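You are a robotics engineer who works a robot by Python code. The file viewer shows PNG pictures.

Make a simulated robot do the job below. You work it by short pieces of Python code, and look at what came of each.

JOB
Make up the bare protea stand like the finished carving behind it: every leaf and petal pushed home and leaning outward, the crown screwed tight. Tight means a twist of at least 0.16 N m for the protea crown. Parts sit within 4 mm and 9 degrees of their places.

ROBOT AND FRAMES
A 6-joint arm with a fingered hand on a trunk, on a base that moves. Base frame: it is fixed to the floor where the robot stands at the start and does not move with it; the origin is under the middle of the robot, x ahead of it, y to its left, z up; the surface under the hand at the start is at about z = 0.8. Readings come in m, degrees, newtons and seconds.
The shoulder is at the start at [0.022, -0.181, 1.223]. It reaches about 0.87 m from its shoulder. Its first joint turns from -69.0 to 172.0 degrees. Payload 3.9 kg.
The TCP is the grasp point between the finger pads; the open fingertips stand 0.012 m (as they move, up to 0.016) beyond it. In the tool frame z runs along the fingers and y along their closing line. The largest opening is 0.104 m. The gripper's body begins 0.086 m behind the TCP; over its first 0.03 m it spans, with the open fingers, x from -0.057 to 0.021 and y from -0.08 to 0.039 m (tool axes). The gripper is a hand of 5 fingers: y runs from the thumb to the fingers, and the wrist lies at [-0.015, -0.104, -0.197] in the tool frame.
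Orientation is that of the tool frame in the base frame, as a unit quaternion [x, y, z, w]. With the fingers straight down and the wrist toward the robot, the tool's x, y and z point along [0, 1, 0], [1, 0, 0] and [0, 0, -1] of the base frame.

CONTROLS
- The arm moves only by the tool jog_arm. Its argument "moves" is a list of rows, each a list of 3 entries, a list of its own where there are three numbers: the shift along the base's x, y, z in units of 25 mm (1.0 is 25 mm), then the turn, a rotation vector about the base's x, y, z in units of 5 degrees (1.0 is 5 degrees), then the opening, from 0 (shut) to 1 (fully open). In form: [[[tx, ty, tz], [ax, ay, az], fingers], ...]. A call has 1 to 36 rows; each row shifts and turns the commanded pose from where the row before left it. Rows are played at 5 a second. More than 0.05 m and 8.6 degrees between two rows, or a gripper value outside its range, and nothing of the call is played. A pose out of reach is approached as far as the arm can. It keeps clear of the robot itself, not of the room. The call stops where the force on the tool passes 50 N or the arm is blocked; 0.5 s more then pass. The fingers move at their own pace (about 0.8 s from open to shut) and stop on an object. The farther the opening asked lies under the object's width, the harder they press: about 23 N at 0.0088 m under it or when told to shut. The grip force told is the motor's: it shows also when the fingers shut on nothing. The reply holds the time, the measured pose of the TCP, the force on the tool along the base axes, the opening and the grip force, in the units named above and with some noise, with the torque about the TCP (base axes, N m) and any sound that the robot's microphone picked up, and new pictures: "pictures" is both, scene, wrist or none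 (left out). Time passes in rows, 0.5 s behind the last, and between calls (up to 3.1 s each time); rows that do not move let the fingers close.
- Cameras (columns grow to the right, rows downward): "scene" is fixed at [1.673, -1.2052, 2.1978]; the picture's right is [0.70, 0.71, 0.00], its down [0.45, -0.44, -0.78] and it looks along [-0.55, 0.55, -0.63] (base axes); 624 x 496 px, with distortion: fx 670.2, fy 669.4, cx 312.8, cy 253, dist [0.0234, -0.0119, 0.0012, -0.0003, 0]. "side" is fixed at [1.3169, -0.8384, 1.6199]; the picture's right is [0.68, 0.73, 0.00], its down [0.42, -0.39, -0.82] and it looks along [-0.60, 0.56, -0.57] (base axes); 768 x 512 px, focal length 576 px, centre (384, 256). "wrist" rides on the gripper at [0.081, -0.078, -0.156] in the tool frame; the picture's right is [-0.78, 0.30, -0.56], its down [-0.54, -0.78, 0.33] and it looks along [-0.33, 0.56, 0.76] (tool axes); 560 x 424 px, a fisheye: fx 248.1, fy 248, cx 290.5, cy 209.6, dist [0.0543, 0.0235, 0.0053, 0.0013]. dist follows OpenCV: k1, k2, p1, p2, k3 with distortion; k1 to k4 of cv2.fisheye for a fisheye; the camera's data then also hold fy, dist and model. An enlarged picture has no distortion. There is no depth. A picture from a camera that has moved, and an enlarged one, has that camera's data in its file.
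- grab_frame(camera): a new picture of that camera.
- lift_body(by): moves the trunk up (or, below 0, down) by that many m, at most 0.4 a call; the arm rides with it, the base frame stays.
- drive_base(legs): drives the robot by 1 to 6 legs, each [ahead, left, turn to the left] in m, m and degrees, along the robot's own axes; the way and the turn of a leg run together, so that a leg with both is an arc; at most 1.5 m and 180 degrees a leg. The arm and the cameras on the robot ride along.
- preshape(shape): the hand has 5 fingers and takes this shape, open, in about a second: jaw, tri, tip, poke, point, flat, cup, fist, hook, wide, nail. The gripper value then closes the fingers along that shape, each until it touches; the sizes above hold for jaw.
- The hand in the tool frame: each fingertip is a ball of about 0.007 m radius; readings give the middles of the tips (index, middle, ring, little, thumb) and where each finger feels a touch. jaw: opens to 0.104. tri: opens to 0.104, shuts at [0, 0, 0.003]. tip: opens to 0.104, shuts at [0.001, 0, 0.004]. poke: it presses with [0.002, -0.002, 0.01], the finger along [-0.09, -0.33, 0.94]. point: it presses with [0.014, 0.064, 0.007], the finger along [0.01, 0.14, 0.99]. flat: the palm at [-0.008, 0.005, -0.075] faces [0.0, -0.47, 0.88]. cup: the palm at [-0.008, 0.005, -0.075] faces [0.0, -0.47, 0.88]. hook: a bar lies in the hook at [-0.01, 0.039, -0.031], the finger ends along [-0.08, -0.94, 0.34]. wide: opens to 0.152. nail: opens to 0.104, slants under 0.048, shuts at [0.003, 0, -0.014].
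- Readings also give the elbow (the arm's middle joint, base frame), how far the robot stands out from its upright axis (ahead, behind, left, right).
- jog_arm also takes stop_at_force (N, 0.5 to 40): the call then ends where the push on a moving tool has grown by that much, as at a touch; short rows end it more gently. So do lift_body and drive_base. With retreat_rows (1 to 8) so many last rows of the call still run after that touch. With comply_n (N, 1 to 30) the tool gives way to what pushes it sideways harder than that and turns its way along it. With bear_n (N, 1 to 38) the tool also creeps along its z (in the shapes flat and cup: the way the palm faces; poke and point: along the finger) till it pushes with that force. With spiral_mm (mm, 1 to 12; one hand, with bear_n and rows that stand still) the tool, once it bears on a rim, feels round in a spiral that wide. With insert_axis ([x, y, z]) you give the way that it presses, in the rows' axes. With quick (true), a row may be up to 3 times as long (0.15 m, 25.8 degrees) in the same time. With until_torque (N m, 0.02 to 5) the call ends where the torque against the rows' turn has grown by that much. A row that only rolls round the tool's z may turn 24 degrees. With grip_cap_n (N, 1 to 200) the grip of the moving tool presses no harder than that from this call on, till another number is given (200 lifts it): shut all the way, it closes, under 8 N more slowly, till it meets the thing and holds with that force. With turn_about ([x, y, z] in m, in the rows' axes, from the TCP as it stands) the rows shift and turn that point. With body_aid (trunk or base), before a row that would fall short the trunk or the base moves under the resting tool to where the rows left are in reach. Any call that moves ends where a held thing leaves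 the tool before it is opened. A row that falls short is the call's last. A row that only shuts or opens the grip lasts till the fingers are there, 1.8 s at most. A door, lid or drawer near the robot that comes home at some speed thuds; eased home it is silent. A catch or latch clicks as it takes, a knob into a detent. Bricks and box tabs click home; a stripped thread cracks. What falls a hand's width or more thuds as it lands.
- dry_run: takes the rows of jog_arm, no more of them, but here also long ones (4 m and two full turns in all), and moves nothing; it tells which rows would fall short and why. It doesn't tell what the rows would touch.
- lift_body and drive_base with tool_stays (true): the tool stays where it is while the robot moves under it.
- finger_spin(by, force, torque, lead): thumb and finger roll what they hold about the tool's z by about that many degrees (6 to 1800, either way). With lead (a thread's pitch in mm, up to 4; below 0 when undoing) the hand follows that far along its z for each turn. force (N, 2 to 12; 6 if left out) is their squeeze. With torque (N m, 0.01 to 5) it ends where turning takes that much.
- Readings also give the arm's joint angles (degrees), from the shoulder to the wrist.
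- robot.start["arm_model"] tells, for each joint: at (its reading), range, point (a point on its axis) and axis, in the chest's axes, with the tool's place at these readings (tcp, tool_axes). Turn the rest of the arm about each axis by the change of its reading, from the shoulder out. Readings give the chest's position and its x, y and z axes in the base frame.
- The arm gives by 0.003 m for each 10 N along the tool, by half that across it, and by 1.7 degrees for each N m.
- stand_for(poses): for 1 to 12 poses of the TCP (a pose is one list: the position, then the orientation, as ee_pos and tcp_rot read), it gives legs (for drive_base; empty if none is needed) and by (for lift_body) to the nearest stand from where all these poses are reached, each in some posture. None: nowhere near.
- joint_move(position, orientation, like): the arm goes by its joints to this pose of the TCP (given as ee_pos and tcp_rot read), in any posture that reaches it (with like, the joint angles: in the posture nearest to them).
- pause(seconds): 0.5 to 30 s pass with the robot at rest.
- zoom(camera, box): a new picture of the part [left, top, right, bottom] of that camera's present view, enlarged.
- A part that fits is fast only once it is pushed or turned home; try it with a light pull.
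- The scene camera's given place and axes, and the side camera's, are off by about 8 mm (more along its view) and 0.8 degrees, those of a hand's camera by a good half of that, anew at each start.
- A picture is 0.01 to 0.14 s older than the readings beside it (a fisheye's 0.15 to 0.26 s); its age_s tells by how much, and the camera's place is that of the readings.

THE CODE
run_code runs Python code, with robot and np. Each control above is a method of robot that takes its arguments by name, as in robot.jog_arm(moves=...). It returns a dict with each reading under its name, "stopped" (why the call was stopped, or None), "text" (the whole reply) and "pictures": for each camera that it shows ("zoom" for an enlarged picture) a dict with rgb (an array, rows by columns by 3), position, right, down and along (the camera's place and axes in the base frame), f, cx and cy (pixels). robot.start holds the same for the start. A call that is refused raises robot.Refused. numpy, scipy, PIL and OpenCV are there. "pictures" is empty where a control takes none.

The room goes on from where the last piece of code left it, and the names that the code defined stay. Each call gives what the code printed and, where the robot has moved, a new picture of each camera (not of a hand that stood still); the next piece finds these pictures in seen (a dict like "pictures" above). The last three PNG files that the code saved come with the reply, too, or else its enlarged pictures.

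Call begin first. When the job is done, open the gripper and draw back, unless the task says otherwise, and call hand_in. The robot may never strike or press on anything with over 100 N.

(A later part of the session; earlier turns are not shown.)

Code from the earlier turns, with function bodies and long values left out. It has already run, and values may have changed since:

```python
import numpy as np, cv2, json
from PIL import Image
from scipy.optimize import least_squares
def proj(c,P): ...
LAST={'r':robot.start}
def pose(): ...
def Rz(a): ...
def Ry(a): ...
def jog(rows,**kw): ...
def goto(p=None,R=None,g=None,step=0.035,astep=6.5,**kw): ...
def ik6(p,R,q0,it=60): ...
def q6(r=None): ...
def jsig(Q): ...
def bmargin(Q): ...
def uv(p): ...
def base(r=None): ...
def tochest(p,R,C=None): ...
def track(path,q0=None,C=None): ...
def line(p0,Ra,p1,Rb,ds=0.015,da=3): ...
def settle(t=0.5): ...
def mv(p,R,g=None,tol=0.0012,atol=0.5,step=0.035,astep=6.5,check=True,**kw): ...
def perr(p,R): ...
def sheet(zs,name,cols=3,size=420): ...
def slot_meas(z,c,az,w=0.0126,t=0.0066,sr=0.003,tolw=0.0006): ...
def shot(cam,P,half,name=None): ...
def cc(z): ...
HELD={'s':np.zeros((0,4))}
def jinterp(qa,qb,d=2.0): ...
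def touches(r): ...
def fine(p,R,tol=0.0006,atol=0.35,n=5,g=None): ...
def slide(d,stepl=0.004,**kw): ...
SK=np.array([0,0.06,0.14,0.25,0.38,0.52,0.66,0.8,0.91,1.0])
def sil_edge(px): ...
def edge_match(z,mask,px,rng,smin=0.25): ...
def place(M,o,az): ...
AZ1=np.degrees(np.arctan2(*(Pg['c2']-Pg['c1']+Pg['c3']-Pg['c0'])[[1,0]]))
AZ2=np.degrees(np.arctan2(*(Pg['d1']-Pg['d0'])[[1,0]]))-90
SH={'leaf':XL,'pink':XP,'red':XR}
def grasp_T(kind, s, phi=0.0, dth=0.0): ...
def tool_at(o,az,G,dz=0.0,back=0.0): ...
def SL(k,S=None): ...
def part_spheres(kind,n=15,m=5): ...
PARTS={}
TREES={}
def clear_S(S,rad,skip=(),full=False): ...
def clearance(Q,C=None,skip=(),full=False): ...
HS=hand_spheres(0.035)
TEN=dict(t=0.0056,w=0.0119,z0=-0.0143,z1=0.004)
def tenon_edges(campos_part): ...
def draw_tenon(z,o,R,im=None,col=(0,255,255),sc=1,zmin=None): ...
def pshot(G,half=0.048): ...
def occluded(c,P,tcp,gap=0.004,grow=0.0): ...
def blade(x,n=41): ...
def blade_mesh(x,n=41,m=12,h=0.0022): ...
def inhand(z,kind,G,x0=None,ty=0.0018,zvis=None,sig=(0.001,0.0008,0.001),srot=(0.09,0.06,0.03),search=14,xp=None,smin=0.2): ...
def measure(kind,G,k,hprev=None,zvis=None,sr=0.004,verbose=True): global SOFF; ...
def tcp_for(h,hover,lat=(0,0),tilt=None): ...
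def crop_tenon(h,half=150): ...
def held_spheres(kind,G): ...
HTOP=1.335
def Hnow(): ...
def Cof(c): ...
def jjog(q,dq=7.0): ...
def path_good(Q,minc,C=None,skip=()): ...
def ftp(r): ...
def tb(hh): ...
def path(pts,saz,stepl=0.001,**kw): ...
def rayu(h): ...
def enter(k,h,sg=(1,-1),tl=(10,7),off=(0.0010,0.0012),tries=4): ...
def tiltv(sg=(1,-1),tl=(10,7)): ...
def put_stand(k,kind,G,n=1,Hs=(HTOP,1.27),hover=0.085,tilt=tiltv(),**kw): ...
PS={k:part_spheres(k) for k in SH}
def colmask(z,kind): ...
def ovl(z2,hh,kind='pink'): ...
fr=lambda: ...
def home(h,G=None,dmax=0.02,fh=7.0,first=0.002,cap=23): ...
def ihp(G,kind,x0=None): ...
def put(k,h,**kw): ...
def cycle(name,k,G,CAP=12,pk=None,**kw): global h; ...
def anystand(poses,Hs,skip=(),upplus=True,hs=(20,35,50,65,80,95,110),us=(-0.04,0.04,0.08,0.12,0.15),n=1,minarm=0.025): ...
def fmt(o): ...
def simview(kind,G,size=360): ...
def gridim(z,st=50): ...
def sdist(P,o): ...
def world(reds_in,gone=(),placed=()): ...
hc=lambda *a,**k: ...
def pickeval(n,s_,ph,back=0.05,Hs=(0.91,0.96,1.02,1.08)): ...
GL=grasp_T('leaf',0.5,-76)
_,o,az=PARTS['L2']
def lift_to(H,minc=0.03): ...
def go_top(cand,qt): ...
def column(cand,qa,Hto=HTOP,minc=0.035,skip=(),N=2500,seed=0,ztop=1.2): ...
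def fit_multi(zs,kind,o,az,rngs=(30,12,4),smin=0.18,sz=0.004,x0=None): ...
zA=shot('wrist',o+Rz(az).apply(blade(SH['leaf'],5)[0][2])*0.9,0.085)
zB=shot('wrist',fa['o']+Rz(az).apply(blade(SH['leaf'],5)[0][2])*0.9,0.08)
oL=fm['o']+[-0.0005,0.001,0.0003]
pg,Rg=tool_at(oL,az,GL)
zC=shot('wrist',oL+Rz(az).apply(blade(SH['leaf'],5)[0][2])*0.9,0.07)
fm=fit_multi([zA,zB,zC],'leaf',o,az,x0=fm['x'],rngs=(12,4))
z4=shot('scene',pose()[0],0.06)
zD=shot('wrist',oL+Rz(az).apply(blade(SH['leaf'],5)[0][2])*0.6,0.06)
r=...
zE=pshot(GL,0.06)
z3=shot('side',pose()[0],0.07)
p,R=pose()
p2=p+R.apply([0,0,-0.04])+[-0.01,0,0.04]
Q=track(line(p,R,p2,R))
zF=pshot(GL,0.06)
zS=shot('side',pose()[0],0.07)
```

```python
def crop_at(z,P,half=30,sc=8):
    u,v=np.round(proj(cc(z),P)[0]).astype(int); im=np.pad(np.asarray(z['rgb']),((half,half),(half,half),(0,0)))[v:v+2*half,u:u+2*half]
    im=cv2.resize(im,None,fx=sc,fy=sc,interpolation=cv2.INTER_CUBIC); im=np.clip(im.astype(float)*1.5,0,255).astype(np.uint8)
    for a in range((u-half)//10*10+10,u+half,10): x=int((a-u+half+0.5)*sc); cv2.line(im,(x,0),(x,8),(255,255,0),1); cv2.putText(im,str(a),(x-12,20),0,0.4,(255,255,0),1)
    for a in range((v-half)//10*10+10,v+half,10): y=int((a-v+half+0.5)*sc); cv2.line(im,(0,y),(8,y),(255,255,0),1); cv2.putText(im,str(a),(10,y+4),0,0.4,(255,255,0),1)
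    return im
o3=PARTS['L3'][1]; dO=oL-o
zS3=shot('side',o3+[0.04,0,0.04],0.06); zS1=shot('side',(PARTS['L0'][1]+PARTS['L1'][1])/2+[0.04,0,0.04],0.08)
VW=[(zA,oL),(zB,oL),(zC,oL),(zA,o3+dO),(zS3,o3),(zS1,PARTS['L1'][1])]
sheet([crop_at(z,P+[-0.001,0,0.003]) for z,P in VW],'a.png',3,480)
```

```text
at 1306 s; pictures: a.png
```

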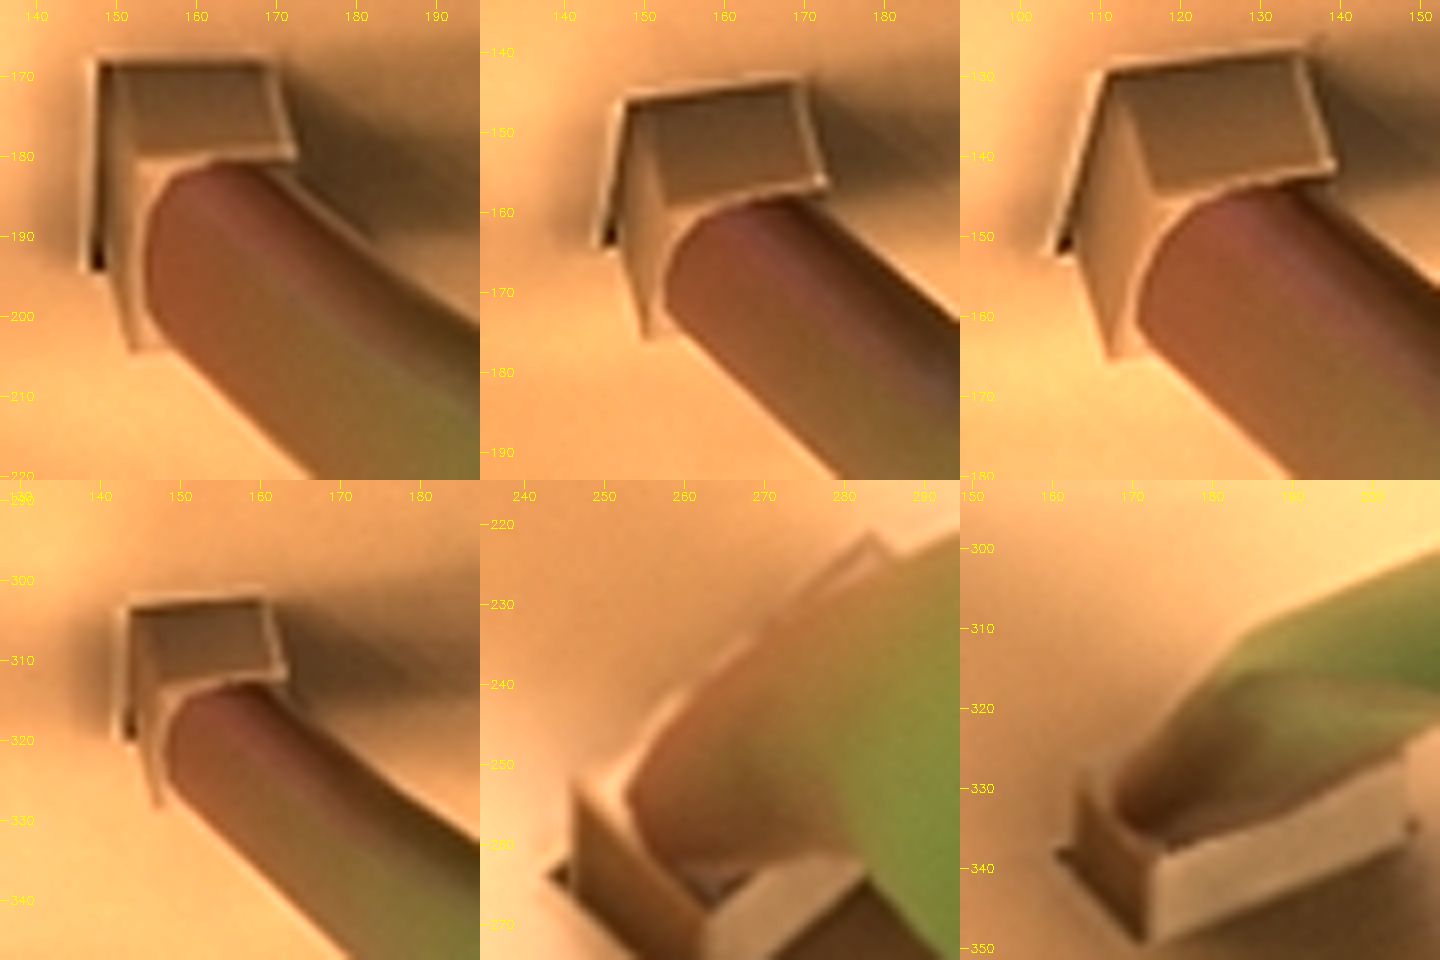

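```python
LEAN=2.6; PIV=np.array([0,0,-0.007]); RLEAN=Ry(LEAN)
def leanP(P): return RLEAN.apply(np.reshape(P,(-1,3))-PIV)+PIV
def leanG(G): return leanP(G[0])[0],RLEAN*G[1]
def fit_shape3(kind,x0,obs,smin=0.15,iters=(16,10,6,4,3),name='a.png',gap=0.03):
    # obs: (picture, origin, azimuth, pixel of the tenon top's middle)
    x0=np.r_[x0,0.0025,0.0025,0.002,0.0012,0] if len(x0)==14 else np.array(x0); x=x0.copy()
    cams=[cc(o_[0]) for o_ in obs]; masks=[colmask(o_[0],kind) for o_ in obs]; top=leanP([0,0,TEN['z1']])
    offs=[np.array(o_[3])-proj(c,place(top,o_[1],o_[2]))[0] for c,o_ in zip(cams,obs)]; print('offsets',np.round(offs,1).tolist()); n=len(obs); x=np.r_[x,np.zeros(2*n)]
    pw=lambda j,M: place(leanP(M),obs[j][1],obs[j][2]); pix=lambda x,j,M: proj(cams[j],pw(j,M))+offs[j]+x[19+2*j:21+2*j]
    for it,rg in enumerate(iters):
        M=blade_mesh(x[:19]); ms=[]
        for j in range(n):
            m=edge_match(obs[j][0],masks[j],pix(x,j,M).reshape(*M.shape[:2],2),rg,smin).reshape(-1,5)
            if obs[j][0]['cam']=='wrist' and len(m): m=m[~occluded(cams[j],pw(j,M)[m[:,0].astype(int)],obs[j][0]['tcp'],gap,0.001)]
            ms.append(m)
        def rs(x):
            M=blade_mesh(x[:19]); return np.r_[np.concatenate([((pix(x,j,M)[m[:,0].astype(int)]-m[:,1:3])*m[:,3:5]).sum(1) for j,m in enumerate(ms) if len(m)]),(x[:19]-x0)/np.r_[0.003,3,4,3,[0.0007]*2,[0.0015]*8,[0.0004]*4,5]*(3 if it==0 else 1),x[19:]/0.3]
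        s=least_squares(rs,x,x_scale=np.r_[.01,5,5,5,[.002]*10,[.001]*4,5,[2]*2*n],loss='soft_l1',max_nfev=12); x=s.x
    print(x[:19].round(4),x[19:].round(1),np.median(np.abs(s.fun))); ims=[]; M=blade_mesh(x[:19])
    for j in range(n):
        im=np.asarray(obs[j][0]['rgb']).copy(); px=pix(x,j,M); idx,_=sil_edge(px.reshape(*M.shape[:2],2))
        for u,v in px[idx]: cv2.circle(im,(int(u*16),int(v*16)),12,(0,255,255),-1,cv2.LINE_AA,4)
        ims.append(im)
    sheet(ims,name,3,560); return x[:19]
AN=[(161.9,192.4),(161.4,166.7),(125.4,154.2),(155.2,320.2),(272.7,245),(183.5,326.7)]
obsL=[(z,P,AZ1 if i==5 else AZ2,a) for i,((z,P),a) in enumerate(zip(VW,AN))]
SH_old=dict(SH); x0=np.array(SH['leaf']); x0[1]-=1.5; x0[0]+=0.002
xl=fit_shape3('leaf',x0,obsL)
```

```text
offsets [[-9.3, -0.9], [-4.1, 1.2], [-3.7, 1.2], [-6.8, 1.1], [3.9, -2.2], [1.5, 3.7]]
[  0.119   33.0486  34.0586   8.4358   0.0045   0.0045   0.0009   0.0132   0.0183   0.0232   0.0244   0.0211   0.0141   0.0026   0.0022   0.002
   0.002    0.0007 -12.1808] [ 2.1  0.2  0.2 -0.4  0.  -0.1  0.3 -0.2 -0.1 -0.8 -1.5 -0. ] 0.7052439483683746
at 1306 s; pictures: a.png
```

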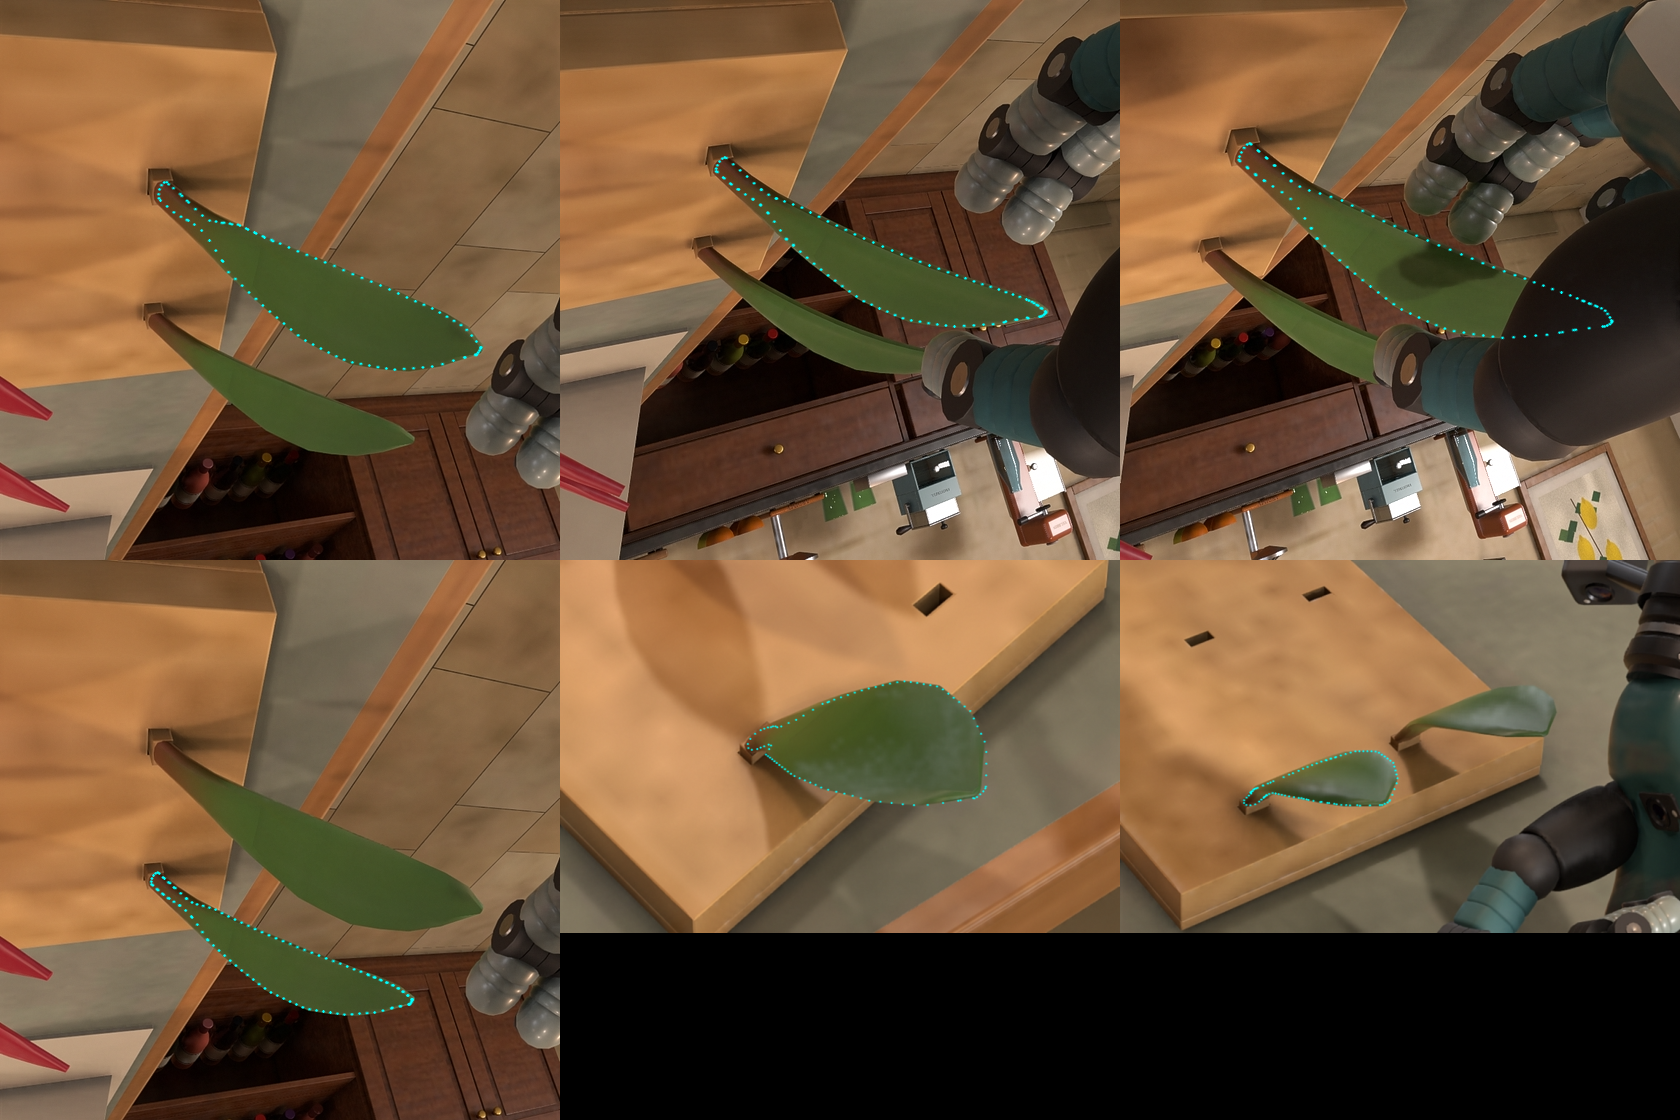

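```python
print(SK); x0=xl.copy(); x0[4:7]=[0.0048,0.0052,0.0085]; x0[14]=0.0028; x0[15]=0.0024
xl=fit_shape3('leaf',x0,obsL,smin=0.26,iters=(6,4,3),name='c.png')
SH['leaf']=xl; PS['leaf']=part_spheres('leaf'); TREES.clear()
GL=grasp_T('leaf',0.5,-76); HELD['G']=GL; HELD['s']=held_spheres('leaf',GL)
def ih(z,kind,G,x0=None,zvis=None,**kw):
    if kind=='pink': return inhand(z,kind,G,x0=x0,zvis=zvis,srot=(0.12,0.10,0.2),sig=(0.0015,0.001,0.0018),xp=[0.05,0,0,0,0.001,0.001],**kw)
    return inhand(z,kind,G,x0=x0,zvis=zvis,srot=(0.15,0.10,0.15),sig=(0.003,0.0008,0.003),xp=[0,0,0,0,0.001,0.0005],smin=0.27,**kw)
ims=[]
for z in (zE,zF):
    hh=ih(z,'leaf',GL); print(np.degrees(hh['x'][:3]).round(1),(hh['x'][3:]*1000).round(1),hh['nb'],round(hh['eb'],1),hh['nt'],round(hh['et'],2),tb(hh).round(1)); ims.append(hh['im'])
sheet(ims+[ovl(zS,hh,'leaf')],'a.png',3,600)
```

```text
[0.   0.06 0.14 0.25 0.38 0.52 0.66 0.8  0.91 1.  ]
offsets [[-9.3, -0.9], [-4.1, 1.2], [-3.7, 1.2], [-6.8, 1.1], [3.9, -2.2], [1.5, 3.7]]
[  0.1189  34.0812  32.0036   9.5527   0.0048   0.0052   0.0085   0.0132   0.0184   0.0232   0.0244   0.021    0.014    0.0031   0.0028   0.0019
   0.002    0.0005 -16.7262] [ 2.1  0.   0.3 -0.3  0.1 -0.1  0.2 -0.2 -0.2 -0.9 -0.3 -0. ] 0.5797261073642854
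[ 4.7 -0.8 -1. ] [-0.7  1.5 -0.9] 18 1.7 10 0.21 [66.8 22.4 22.2]
[ 4.4 -1.7 -0.6] [-0.9  1.7 -0.2] 20 0.9 8 0.4 [66.1 23.2 23.8]
at 1306 s; pictures: c.png, a.png
```

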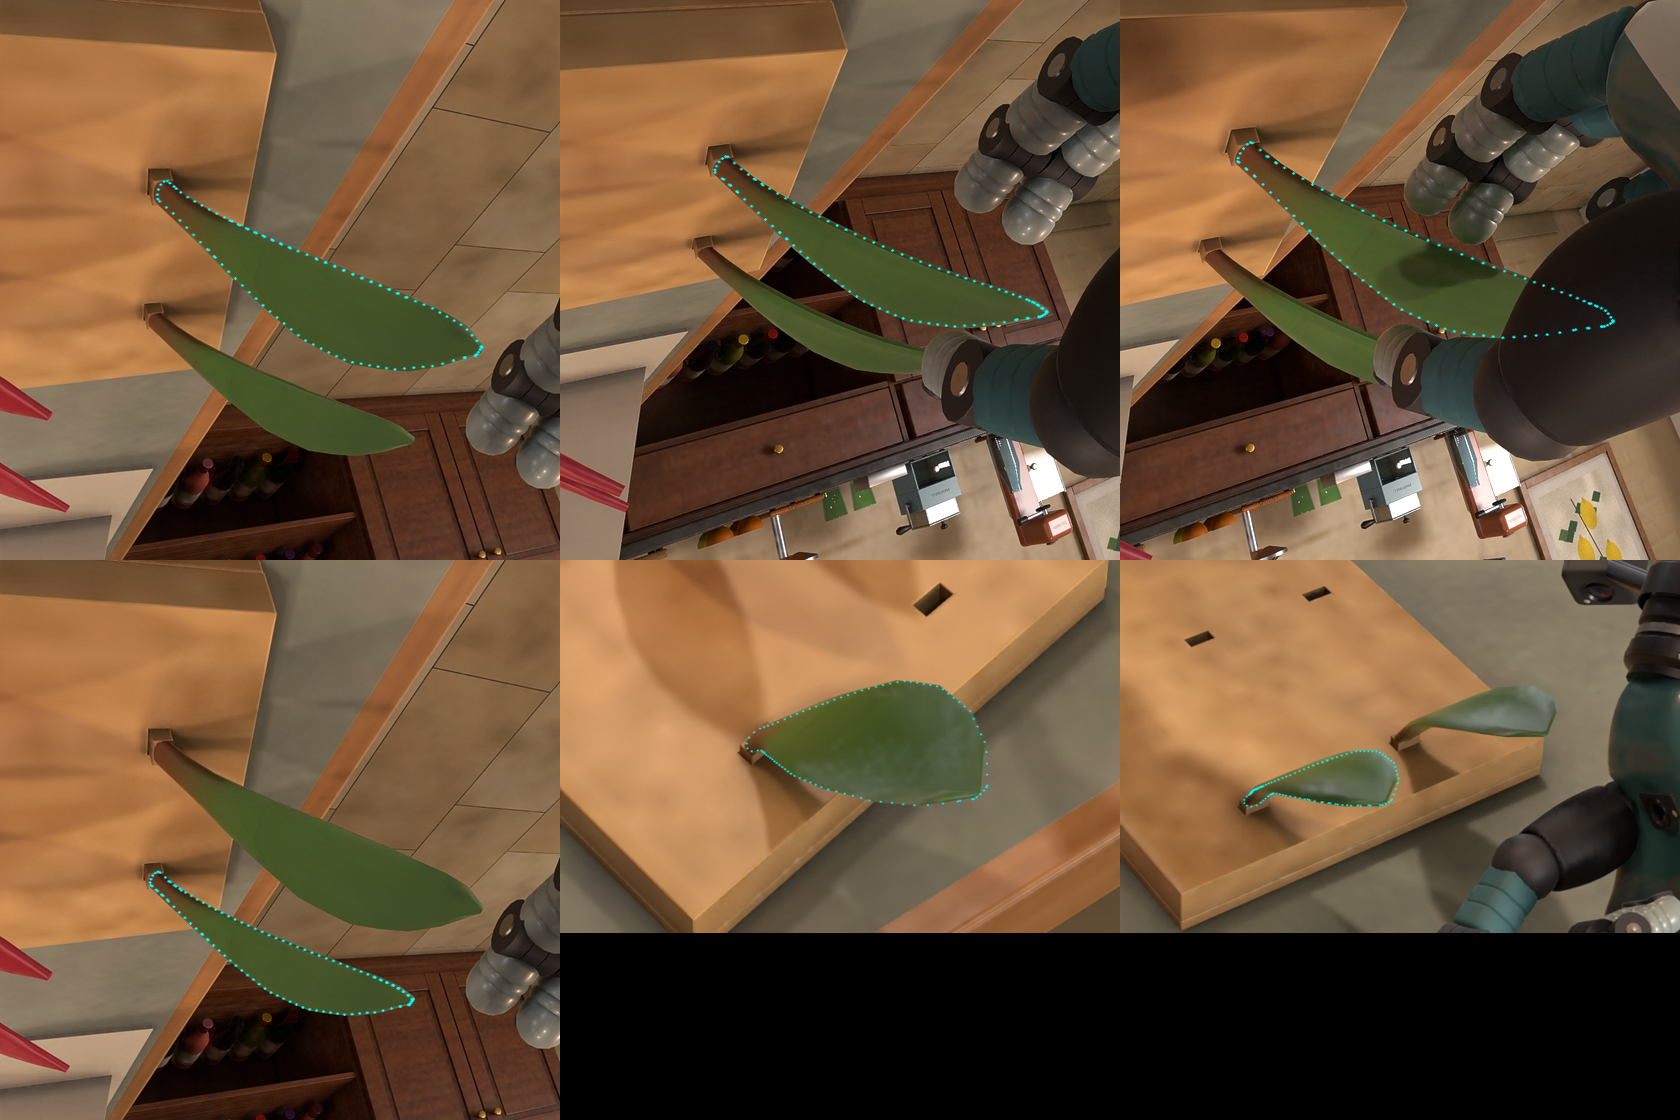

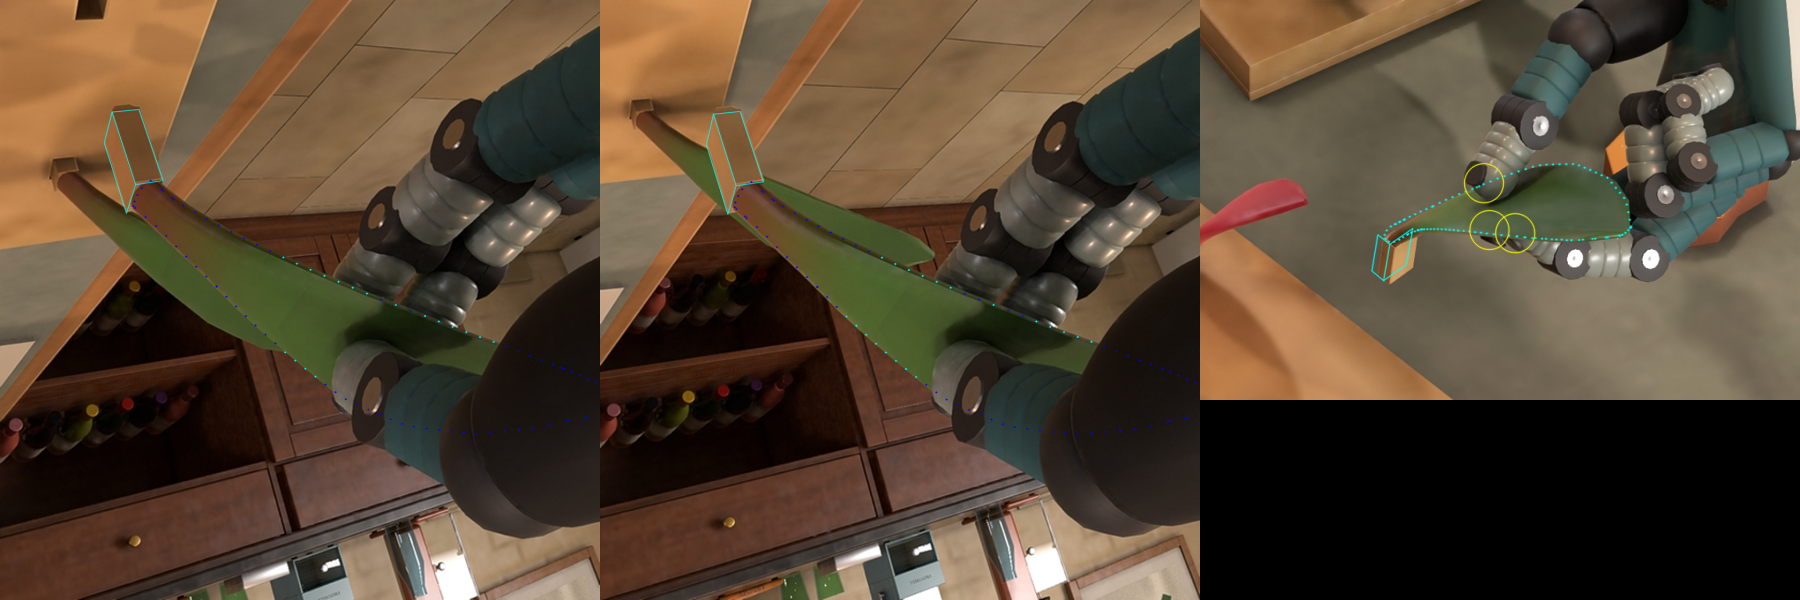

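```python
o_,R_=hh['W']; zz=shot('wrist',o_+R_.apply([0,0,-0.006]),0.017); im=draw_tenon(zz,o_,R_)
zs=shot('side',o_+R_.apply([0,0,-0.006]),0.03)
sheet([zz,im,zs],'a.png',3,560); print(zz['f'],np.linalg.norm(zz['position']-o_))
```

```text
2089.1 0.19974741864136883
at 1306 s; pictures: a.png
```

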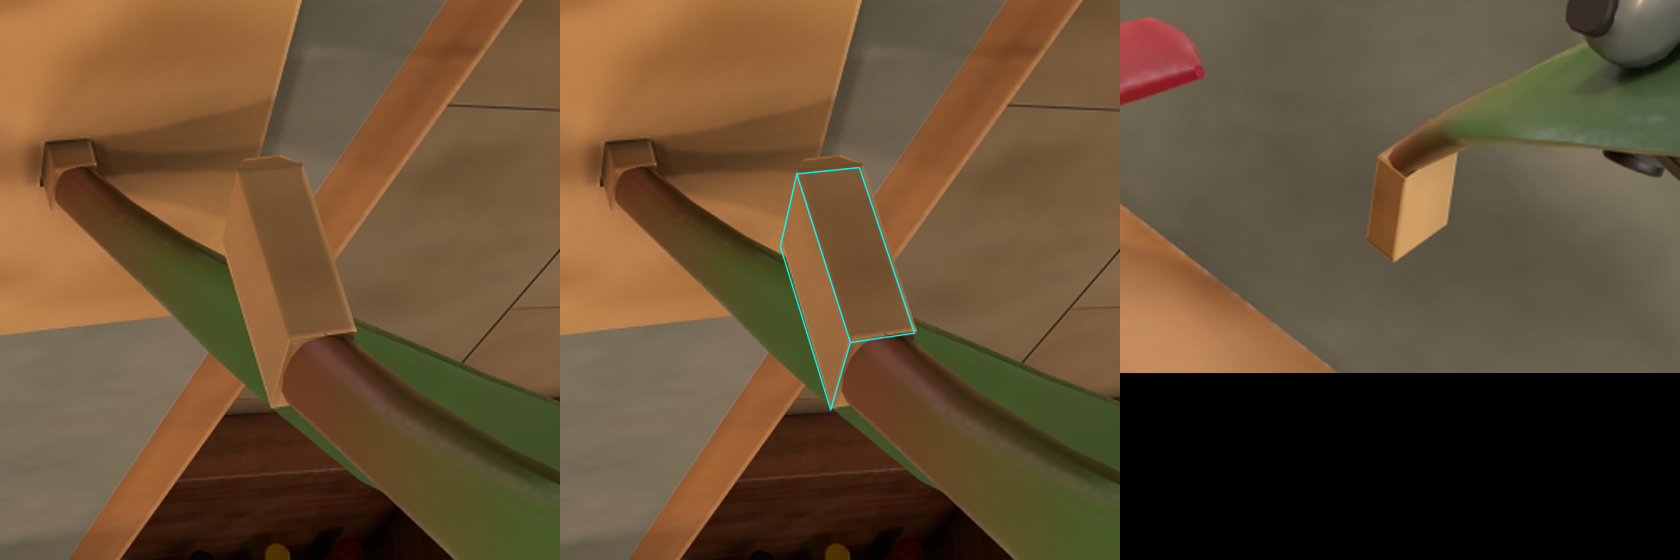

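```python
SIDE_SL={}; ims=[]
for k in range(16,20):
    so,saz=SL(k); z=shot('side',so,0.03); m=slot_meas(cc(z),so,saz,sr=0.004)
    print(k,((m['P']-so)*1000).round(1),round(m['w']*1000,1),round(m['t']*1000,1),round(m['s'],3)); SIDE_SL[k]=m['P']
    im=np.asarray(z['rgb']).copy(); cs=m['P']+Rz(saz).apply([[.0033,.0063,0],[-.0033,.0063,0],[-.0033,-.0063,0],[.0033,-.0063,0]]); cv2.polylines(im,[np.round(proj(cc(z),cs)*16).astype(np.int32)],True,(255,0,255),1,cv2.LINE_AA,4); ims.append(im)
sheet(ims,'a.png',2,600)
def hT(hh,k): return dict(x=hh['x'],T=hh['T'],slot=SL(k))
def appr(h,off=(0.03,0.05,0.05)): return tcp_for(h,off[2],off[:2])
h=hT(hh,17); ps=[tcp_for(h,-0.019),tcp_for(h,0.02,(0,0),(4,5,0)),appr(h)]; ps.append((ps[0][0]-ps[0][1].apply([0,0,0.06]),ps[0][1]))
o_=anystand(ps,(0.93,0.98,1.05,1.12),us=(-0.16,-0.12,-0.08,-0.04,0,0.04),hs=(65,80,88,95,105),n=5,minarm=0.04)
for x in o_: print(fmt([x]))
print([clear_S(p+R.apply(np.r_[HS,HELD['s']][:,:3]),np.r_[HS,HELD['s']][:,3],(),True) for p,R in ps[1:3]])
```

```text
16 [-2.3  5.4  0. ] 12.4 6.9 0.002
17 [ 0.8 -4.4  0. ] 11.9 6.3 0.003
18 [-2.2  4.7  0. ] 12.4 6.8 0.001
19 [-2.  -3.4  0. ] 13.0 7.3 0.0
0.82 [-0.12, -0.15, 88.0, 1.05] [-20, 118, 65, -106, 60, 144] 0.053 P4
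0.79 [-0.08, -0.22, 95.0, 0.98] [-1, 116, 61, -108, 71, 135] 0.047 P4
0.79 [-0.16, -0.08, 80.0, 1.05] [-17, 119, 71, -109, 58, 143] 0.055 P4
0.77 [-0.08, -0.22, 95.0, 1.05] [-28, 121, 54, -97, 60, 142] 0.053 P4
0.75 [-0.16, -0.15, 88.0, 1.05] [-24, 118, 55, -101, 55, 136] 0.057 P4
[[(0.0162, 'sbase'), (0.0278, 'bowl'), (0.0472, 'stem')], [(0.0511, 'sbase'), (0.0536, 'bowl'), (0.07, 'disc')]]
at 1306 s; pictures: a.png
```

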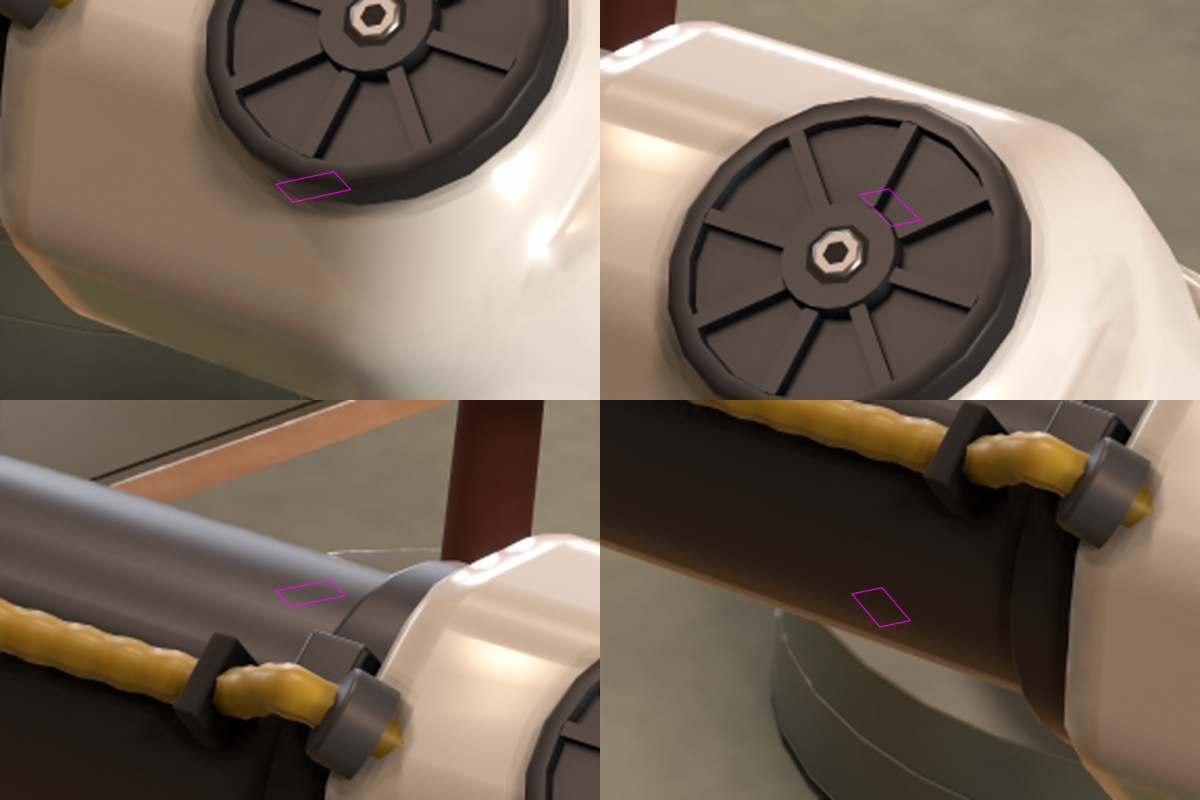

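```python
def curcand(): b=base(); u,v=uv(b); return (float(u),float(v),float(b[2]),Hnow())
def go_up(minc=0.035):
    if Hnow()>HTOP-0.015: return
    col=None
    for sd in range(3):
        col=column(curcand(),q6(),minc=minc,seed=sd)
        if col is not None: break
    assert col is not None,'no way up'
    if np.abs(col[0]-q6()).max()>1: jjog(col[0])
    lift_to(HTOP,minc=minc-0.008)
def lift_exact(H):
    for i in range(2):
        d=H-Hnow()
        if abs(d)<0.015: break
        lift_to(Hnow()+d*(0.93 if d<-0.2 else 1))
def go_down(cand,p,R,q,minc=0.035,mid=None):
    qa,ok=ik6(*tochest(p,R,Cof(cand)),q); assert ok
    for sd in range(3):
        col=column(cand,qa,minc=minc,seed=sd)
        if col is not None: break
    assert col is not None,'no way down'; go_top(cand,col[1])
    if mid: mid()
    lift_exact(cand[3])
    qa,ok=ik6(*tochest(p,R),qa); assert ok,'target out of reach'; Q=jinterp(q6(),qa,2.5); c=clearance(Q)
    assert path_good(Q,min(minc-0.01,clearance(qa)[0]-0.004)),('last swing not clear',c)
    jjog(qa); settle(); return c
def side_slots(ks=range(16,20)):
    ims=[]
    for k in ks:
        so,saz=SL(k); z=shot('side',so,0.03); m=slot_meas(cc(z),so,saz,sr=0.004)
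        print(k,((m['P']-so)*1000).round(1),round(m['w']*1000,1),round(m['t']*1000,1),round(m['s'],3)); SIDE_SL[k]=m['P']
        im=np.asarray(z['rgb']).copy(); cs=m['P']+Rz(saz).apply([[.0033,.0063,0],[-.0033,.0063,0],[-.0033,-.0063,0],[.0033,-.0063,0]]); cv2.polylines(im,[np.round(proj(cc(z),cs)*16).astype(np.int32)],True,(255,0,255),1,cv2.LINE_AA,4); ims.append(im)
    sheet(ims,'b.png',2,450)
s,c,q,a=o_[0]
go_up(); print(q6(),pose()[0])
print(go_down(c,*appr(h),q,mid=side_slots)); print(q6(),Hnow(),clearance(q6(),full=True))
SOFF=np.zeros(4); h=measure('leaf',GL,17,hh,sr=0.007)
sheet([h['im'],h['zs']],'a.png',2,640)
```

```text
[-34.3 137.5  32.7 -65.4  64.2 107.6] [ 0.9214 -0.3394  1.4488]
16 [-0.3  1.2  0. ] 12.5 7.0 0.002
17 [-0.1  1.6  0. ] 12.4 6.4 0.028
18 [-0.   1.4  0. ] 12.4 6.7 0.014
19 [0.1 0.8 0. ] 12.4 6.4 0.052
(0.051072399728647085, 'sbase')
[-15.9 126.4  65.9 -98.7  66.7 141.5] 1.0476 [(0.0503, 'sbase'), (0.0562, 'bowl'), (0.072, 'disc')]
err mm [34.09 47.66 48.73] rot [-0.7 -1.3 -1.4] | hand [ 5.1 -1.5  1.1] [-1.3  0.7 -1.2] 19 1.5 10 0.45 | stand [-4.1  0.4 -1.1  0.3] [17, 18] 0.02
at 1328 s; pictures: scene, wrist, side, b.png, a.png
```

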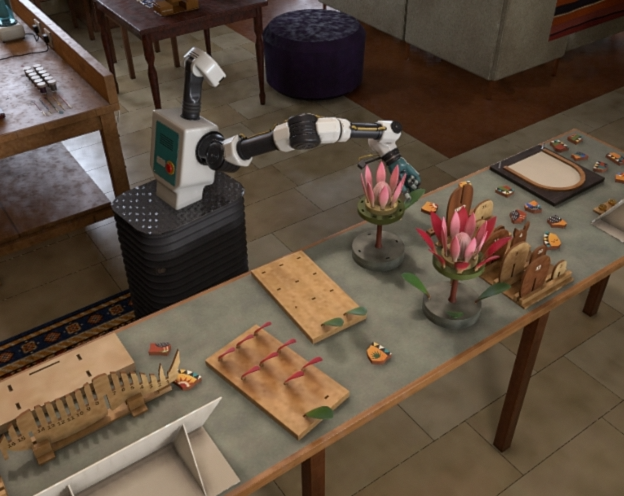

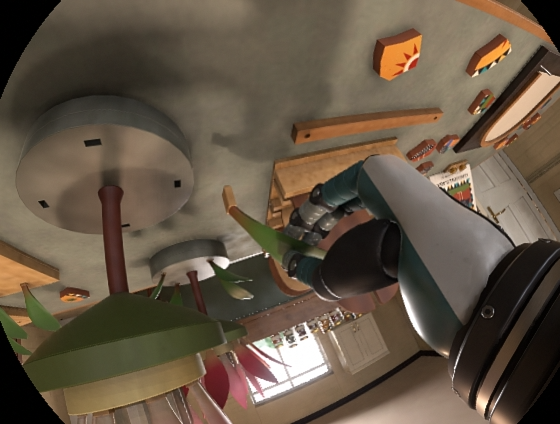

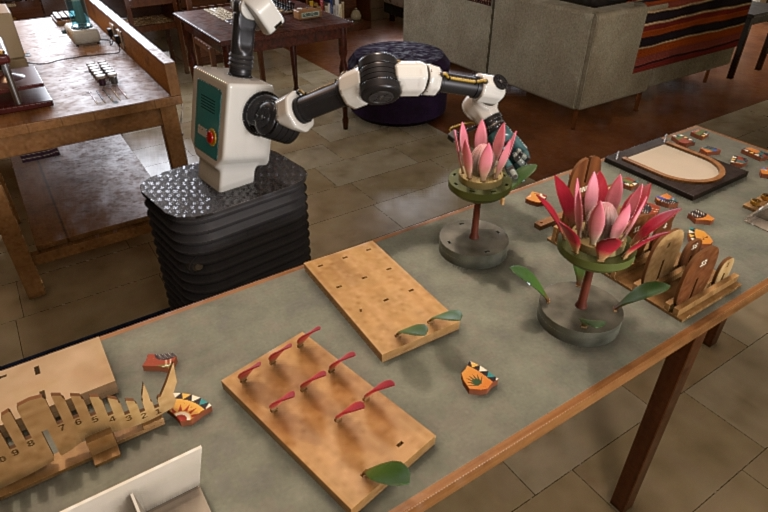

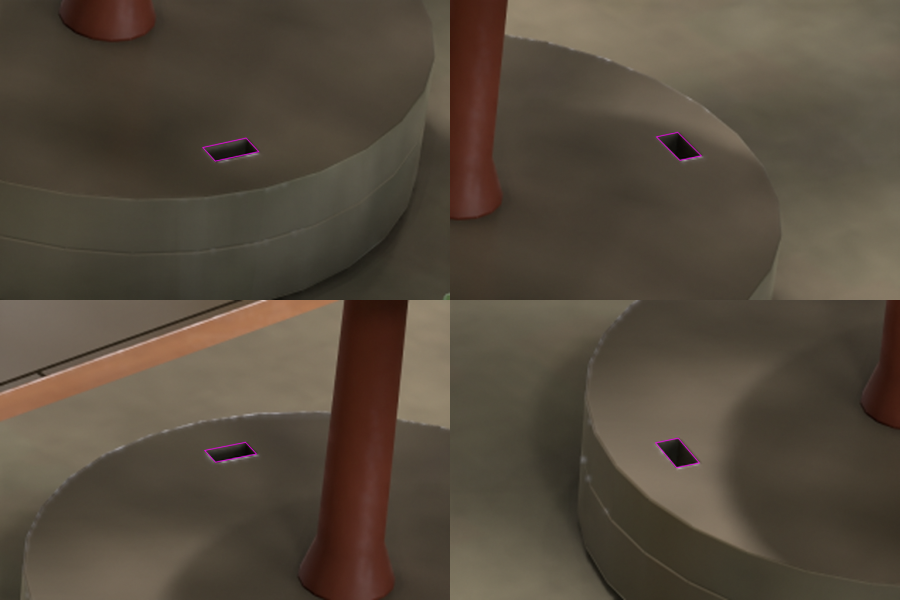

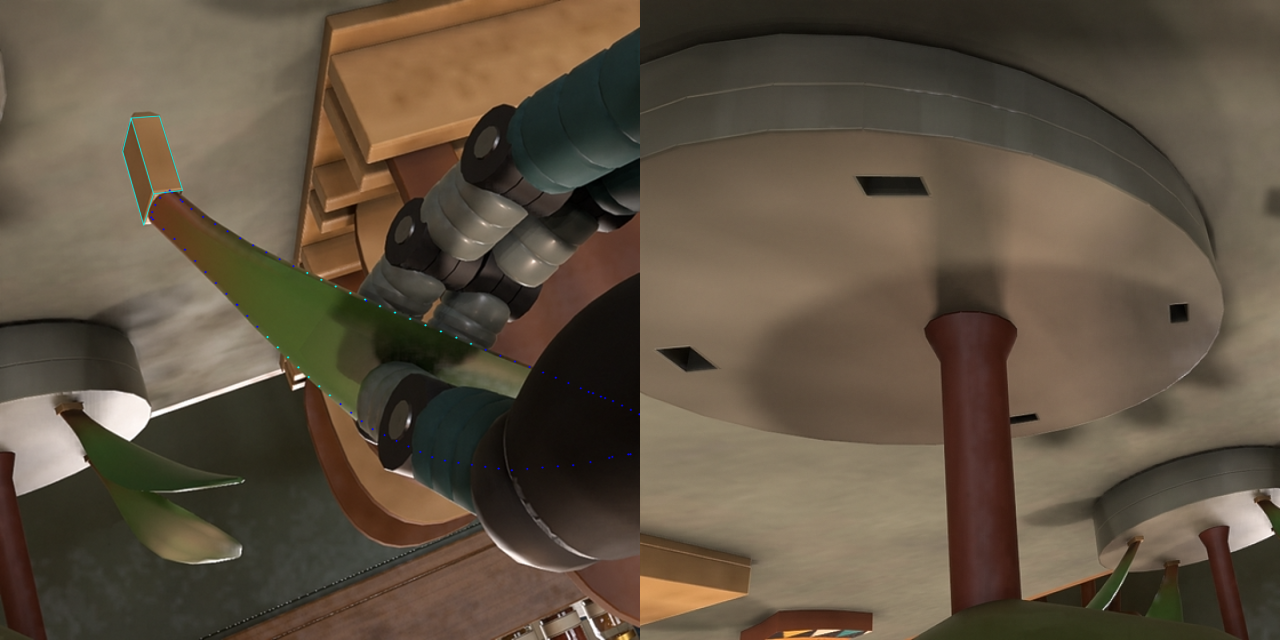

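```python
def okh(h): return h['nt']>=6 and h['et']<1.0 and h['nb']>(25 if HELD['kind']=='pink' else 11) and h['eb']<2.6 and h['ns']
def find_tenon(z,o_,R_,search=0.007,zvis=None):
    c=cc(z); I=np.log(cv2.GaussianBlur(np.asarray(z['rgb']).astype(np.float32),(0,0),1.0)+20); Gx=cv2.Sobel(I,cv2.CV_32F,1,0,ksize=3)/4; Gy=cv2.Sobel(I,cv2.CV_32F,0,1,ksize=3)/4
    ppm=c['f']/np.linalg.norm(o_-c['position']); d=np.arange(-search*ppm,search*ppm,0.5); DU,DV=np.meshgrid(d,d); S=np.zeros(DU.size); s=np.linspace(0.15,0.85,9)
    for a,b,kk in tenon_edges(R_.inv().apply(c['position']-o_)):
        if zvis is not None:
            if kk=='b': continue
            if kk=='v': a=a.copy(); a[2]=zvis
        pa,pb=proj(c,o_+R_.apply([a,b])); L=np.linalg.norm(pb-pa); n=np.array([pa[1]-pb[1],pb[0]-pa[0]])/L; q=pa+s[:,None]*(pb-pa)
        U=(q[None,:,0]+DU.reshape(-1,1)).astype(np.float32); V=(q[None,:,1]+DV.reshape(-1,1)).astype(np.float32)
        g=cv2.remap(Gx,U,V,cv2.INTER_LINEAR)*n[0]+cv2.remap(Gy,U,V,cv2.INTER_LINEAR)*n[1]
        S+=np.sqrt(np.median(np.linalg.norm(g,axis=2),1))*(0.5 if kk=='t' else 1)
    j=S.argmax(); return np.array([DU.ravel()[j],DV.ravel()[j]]),S[j],ppm
def side_refine(h,k,zvis=None,verbose=True):
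    so,saz=h['slot']; Ps=SIDE_SL[k]; R_=h['W'][1]; o_=Ps+(h['W'][0]-so); z=shot('side',o_-[0,0,0.008],0.03); c=cc(z)
    sh,sc_,ppm=find_tenon(z,o_,R_,zvis=zvis); b=h['W'][0]+R_.apply([0,0,-0.008]); u=b-h['z']['position']; u/=np.linalg.norm(u)
    J=(proj(c,o_+u*0.001)[0]-proj(c,o_)[0])/0.001; dl=J@sh/(J@J); rs=np.linalg.norm(sh-J*dl)/ppm
    # the point that agrees best with both views
    v=o_-c['position']; v/=np.linalg.norm(v); Jf=np.array([(proj(c,o_+e*0.001)[0]-proj(c,o_)[0])/0.001 for e in np.eye(3)]).T/ppm
    A=np.r_[Jf*0.7,np.eye(3)-np.outer(u,u)]; d=np.linalg.lstsq(A,np.r_[sh/ppm*0.7,0,0,0],rcond=None)[0]
    h['e2']=h['err']+Rz(saz).inv().apply(d); h['res']=rs; im=draw_tenon(z,o_+d,R_,zmin=zvis)
    cs=Ps+Rz(saz).apply([[.0033,.0063,0],[-.0033,.0063,0],[-.0033,-.0063,0],[.0033,-.0063,0]]); cv2.polylines(im,[np.round(proj(c,cs)*16).astype(np.int32)],True,(255,0,255),1,cv2.LINE_AA,4)
    H,W=im.shape[:2]; h['sim']=im[:,(W-H)//2:(W+H)//2]
    if verbose: print('   two views',(h['e2']*1000).round(2),'depth',round(dl*1000,1),'residual',round(rs*1000,2),'score',round(sc_,2))
    return h
TL=np.array([3.,4.,0])
p,R=tcp_for(h,0.03,(0.01,0.02),TL); Q=track(line(*pose(),p,R)); print(clearance(Q,full=True)); r=goto(p,R,step=0.008,astep=2,stop_at_force=3); assert not r['stopped']
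p,R=tcp_for(h,0.014,(0,0),TL); Q=track(line(*pose(),p,R)); print(clearance(Q,full=True)); r=goto(p,R,step=0.005,stop_at_force=2); assert not r['stopped']
settle(); h=measure('leaf',GL,17,h); h=side_refine(h,17)
sheet([crop_tenon(h,200),h['sim']],'a.png',2,600)
```

```text
[(0.0249, 'sbase'), (0.0379, 'bowl'), (0.0552, 'P4')]
[(0.0089, 'sbase'), (0.032, 'bowl'), (0.0353, 'P4')]
err mm [-1.66  0.27 13.1 ] rot [3.6 4.3 0.5] | hand [ 4.4 -1.3  0.5] [-1.5  0.9 -1.9] 19 2.4 10 0.34 | stand [-3.8  0.6 -1.2  0.2] [17, 18, 19] 0.29
   two views [-1.92  1.35 13.88] depth -1.4 residual 0.01 score 3.39
at 1332 s; pictures: scene, wrist, side, a.png
```

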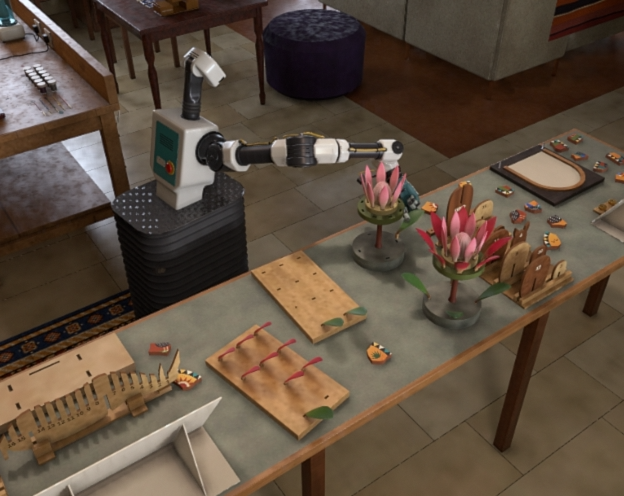

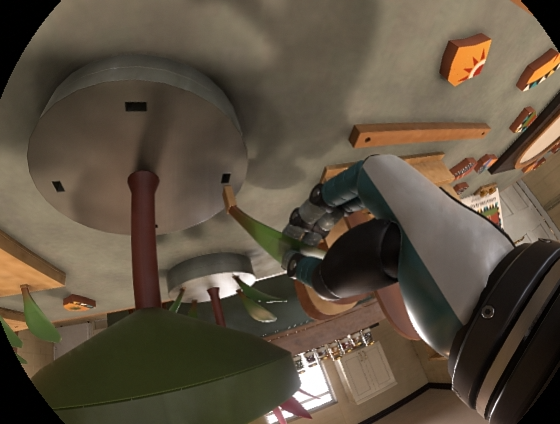

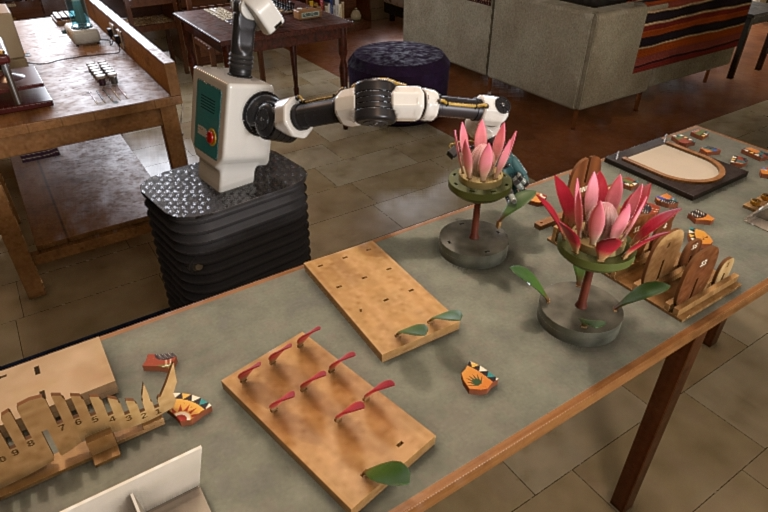

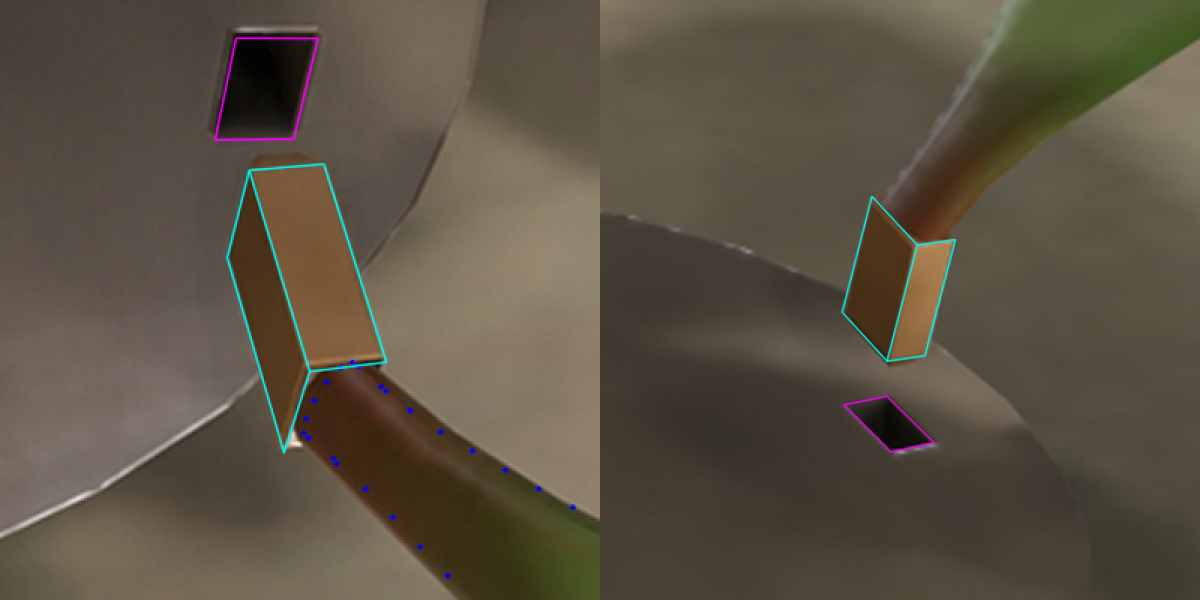

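```python
def m2(k,h,zvis=None): return side_refine(measure(HELD['kind'],HELD['G'],k,h,zvis=zvis),k,zvis=zvis)
def aim3(k,h,hov=0.005,tol=0.0005,n=5,tilt=(0,0,0),mf=None):
    mf=mf or m2; tilt=np.array(tilt,float)
    for it in range(n+1):
        if not okh(h) or h.get('res',0)>0.0015: print('doubtful'); return h,False
        e=h['e2']-[0,0,hov]; ea=np.abs(h['rot']-tilt).max(); saz=h['slot'][1]
        if np.abs(e[:2]).max()<tol*(1+it/5) and abs(e[2])<0.002 and ea<2*(1+it/6): return h,True
        if it==n: break
        if ea>1.6:
            b=h['e2']-h['err']; p,R=tcp_for(h,hov+0.001-b[2],-b[:2],tilt); r=goto(p,R,step=0.003,astep=1.5,stop_at_force=2)
        else: r=path([-e*0.9],saz,stepl=0.003,stop_at_force=2)
        assert not r['stopped'],'touched'
        settle(); h=mf(k,h)
    return h,False
def drop(h,depth=0.007,f=2.0):
    saz=h['slot'][1]; p0=pose()[0]; r=path([[0,0,-(h['e2'][2]+depth)]],saz,stepl=0.0008,stop_at_force=f); r2=settle(); F=Rz(saz).inv().apply(r2['mean force'])
    print('  drop',bool(r['stopped']),round((p0-pose()[0])[2]*1000,1),F.round(1)); return not r['stopped'] and F[2]<1.6
h,ok=aim3(17,h); ims=[crop_tenon(h,200),h['sim']]
if ok:
    ok=drop(h); h=m2(17,h,zvis=TEN['z0']+0.008); ims+=[crop_tenon(h,200),h['sim']]
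sheet(ims,'a.png',4,380)
```

```text
err mm [ 1.85 -2.17  4.7 ] rot [-0.7 -0.6 -0.2] | hand [ 5.1 -1.7  1.6] [-1.   0.7 -1.3] 26 1.3 10 0.34 | stand [-4.7  0.2 -1.2  0.2] [17, 18, 19] 0.26
   two views [ 1.35 -0.21  5.95] depth -2.4 residual 0.14 score 3.34
err mm [-0.57 -2.42  3.08] rot [-0.5 -0.7 -0.1] | hand [ 4.9 -1.7  1.5] [-1.   0.7 -1.4] 21 1.1 10 0.41 | stand [-5.3  1.6 -1.1  0.1] [18, 19] 0.01
   two views [-0.98 -2.62  2.55] depth 0.3 residual 1.84 score 3.71
doubtful
at 1335 s; pictures: scene, wrist, side, a.png
```

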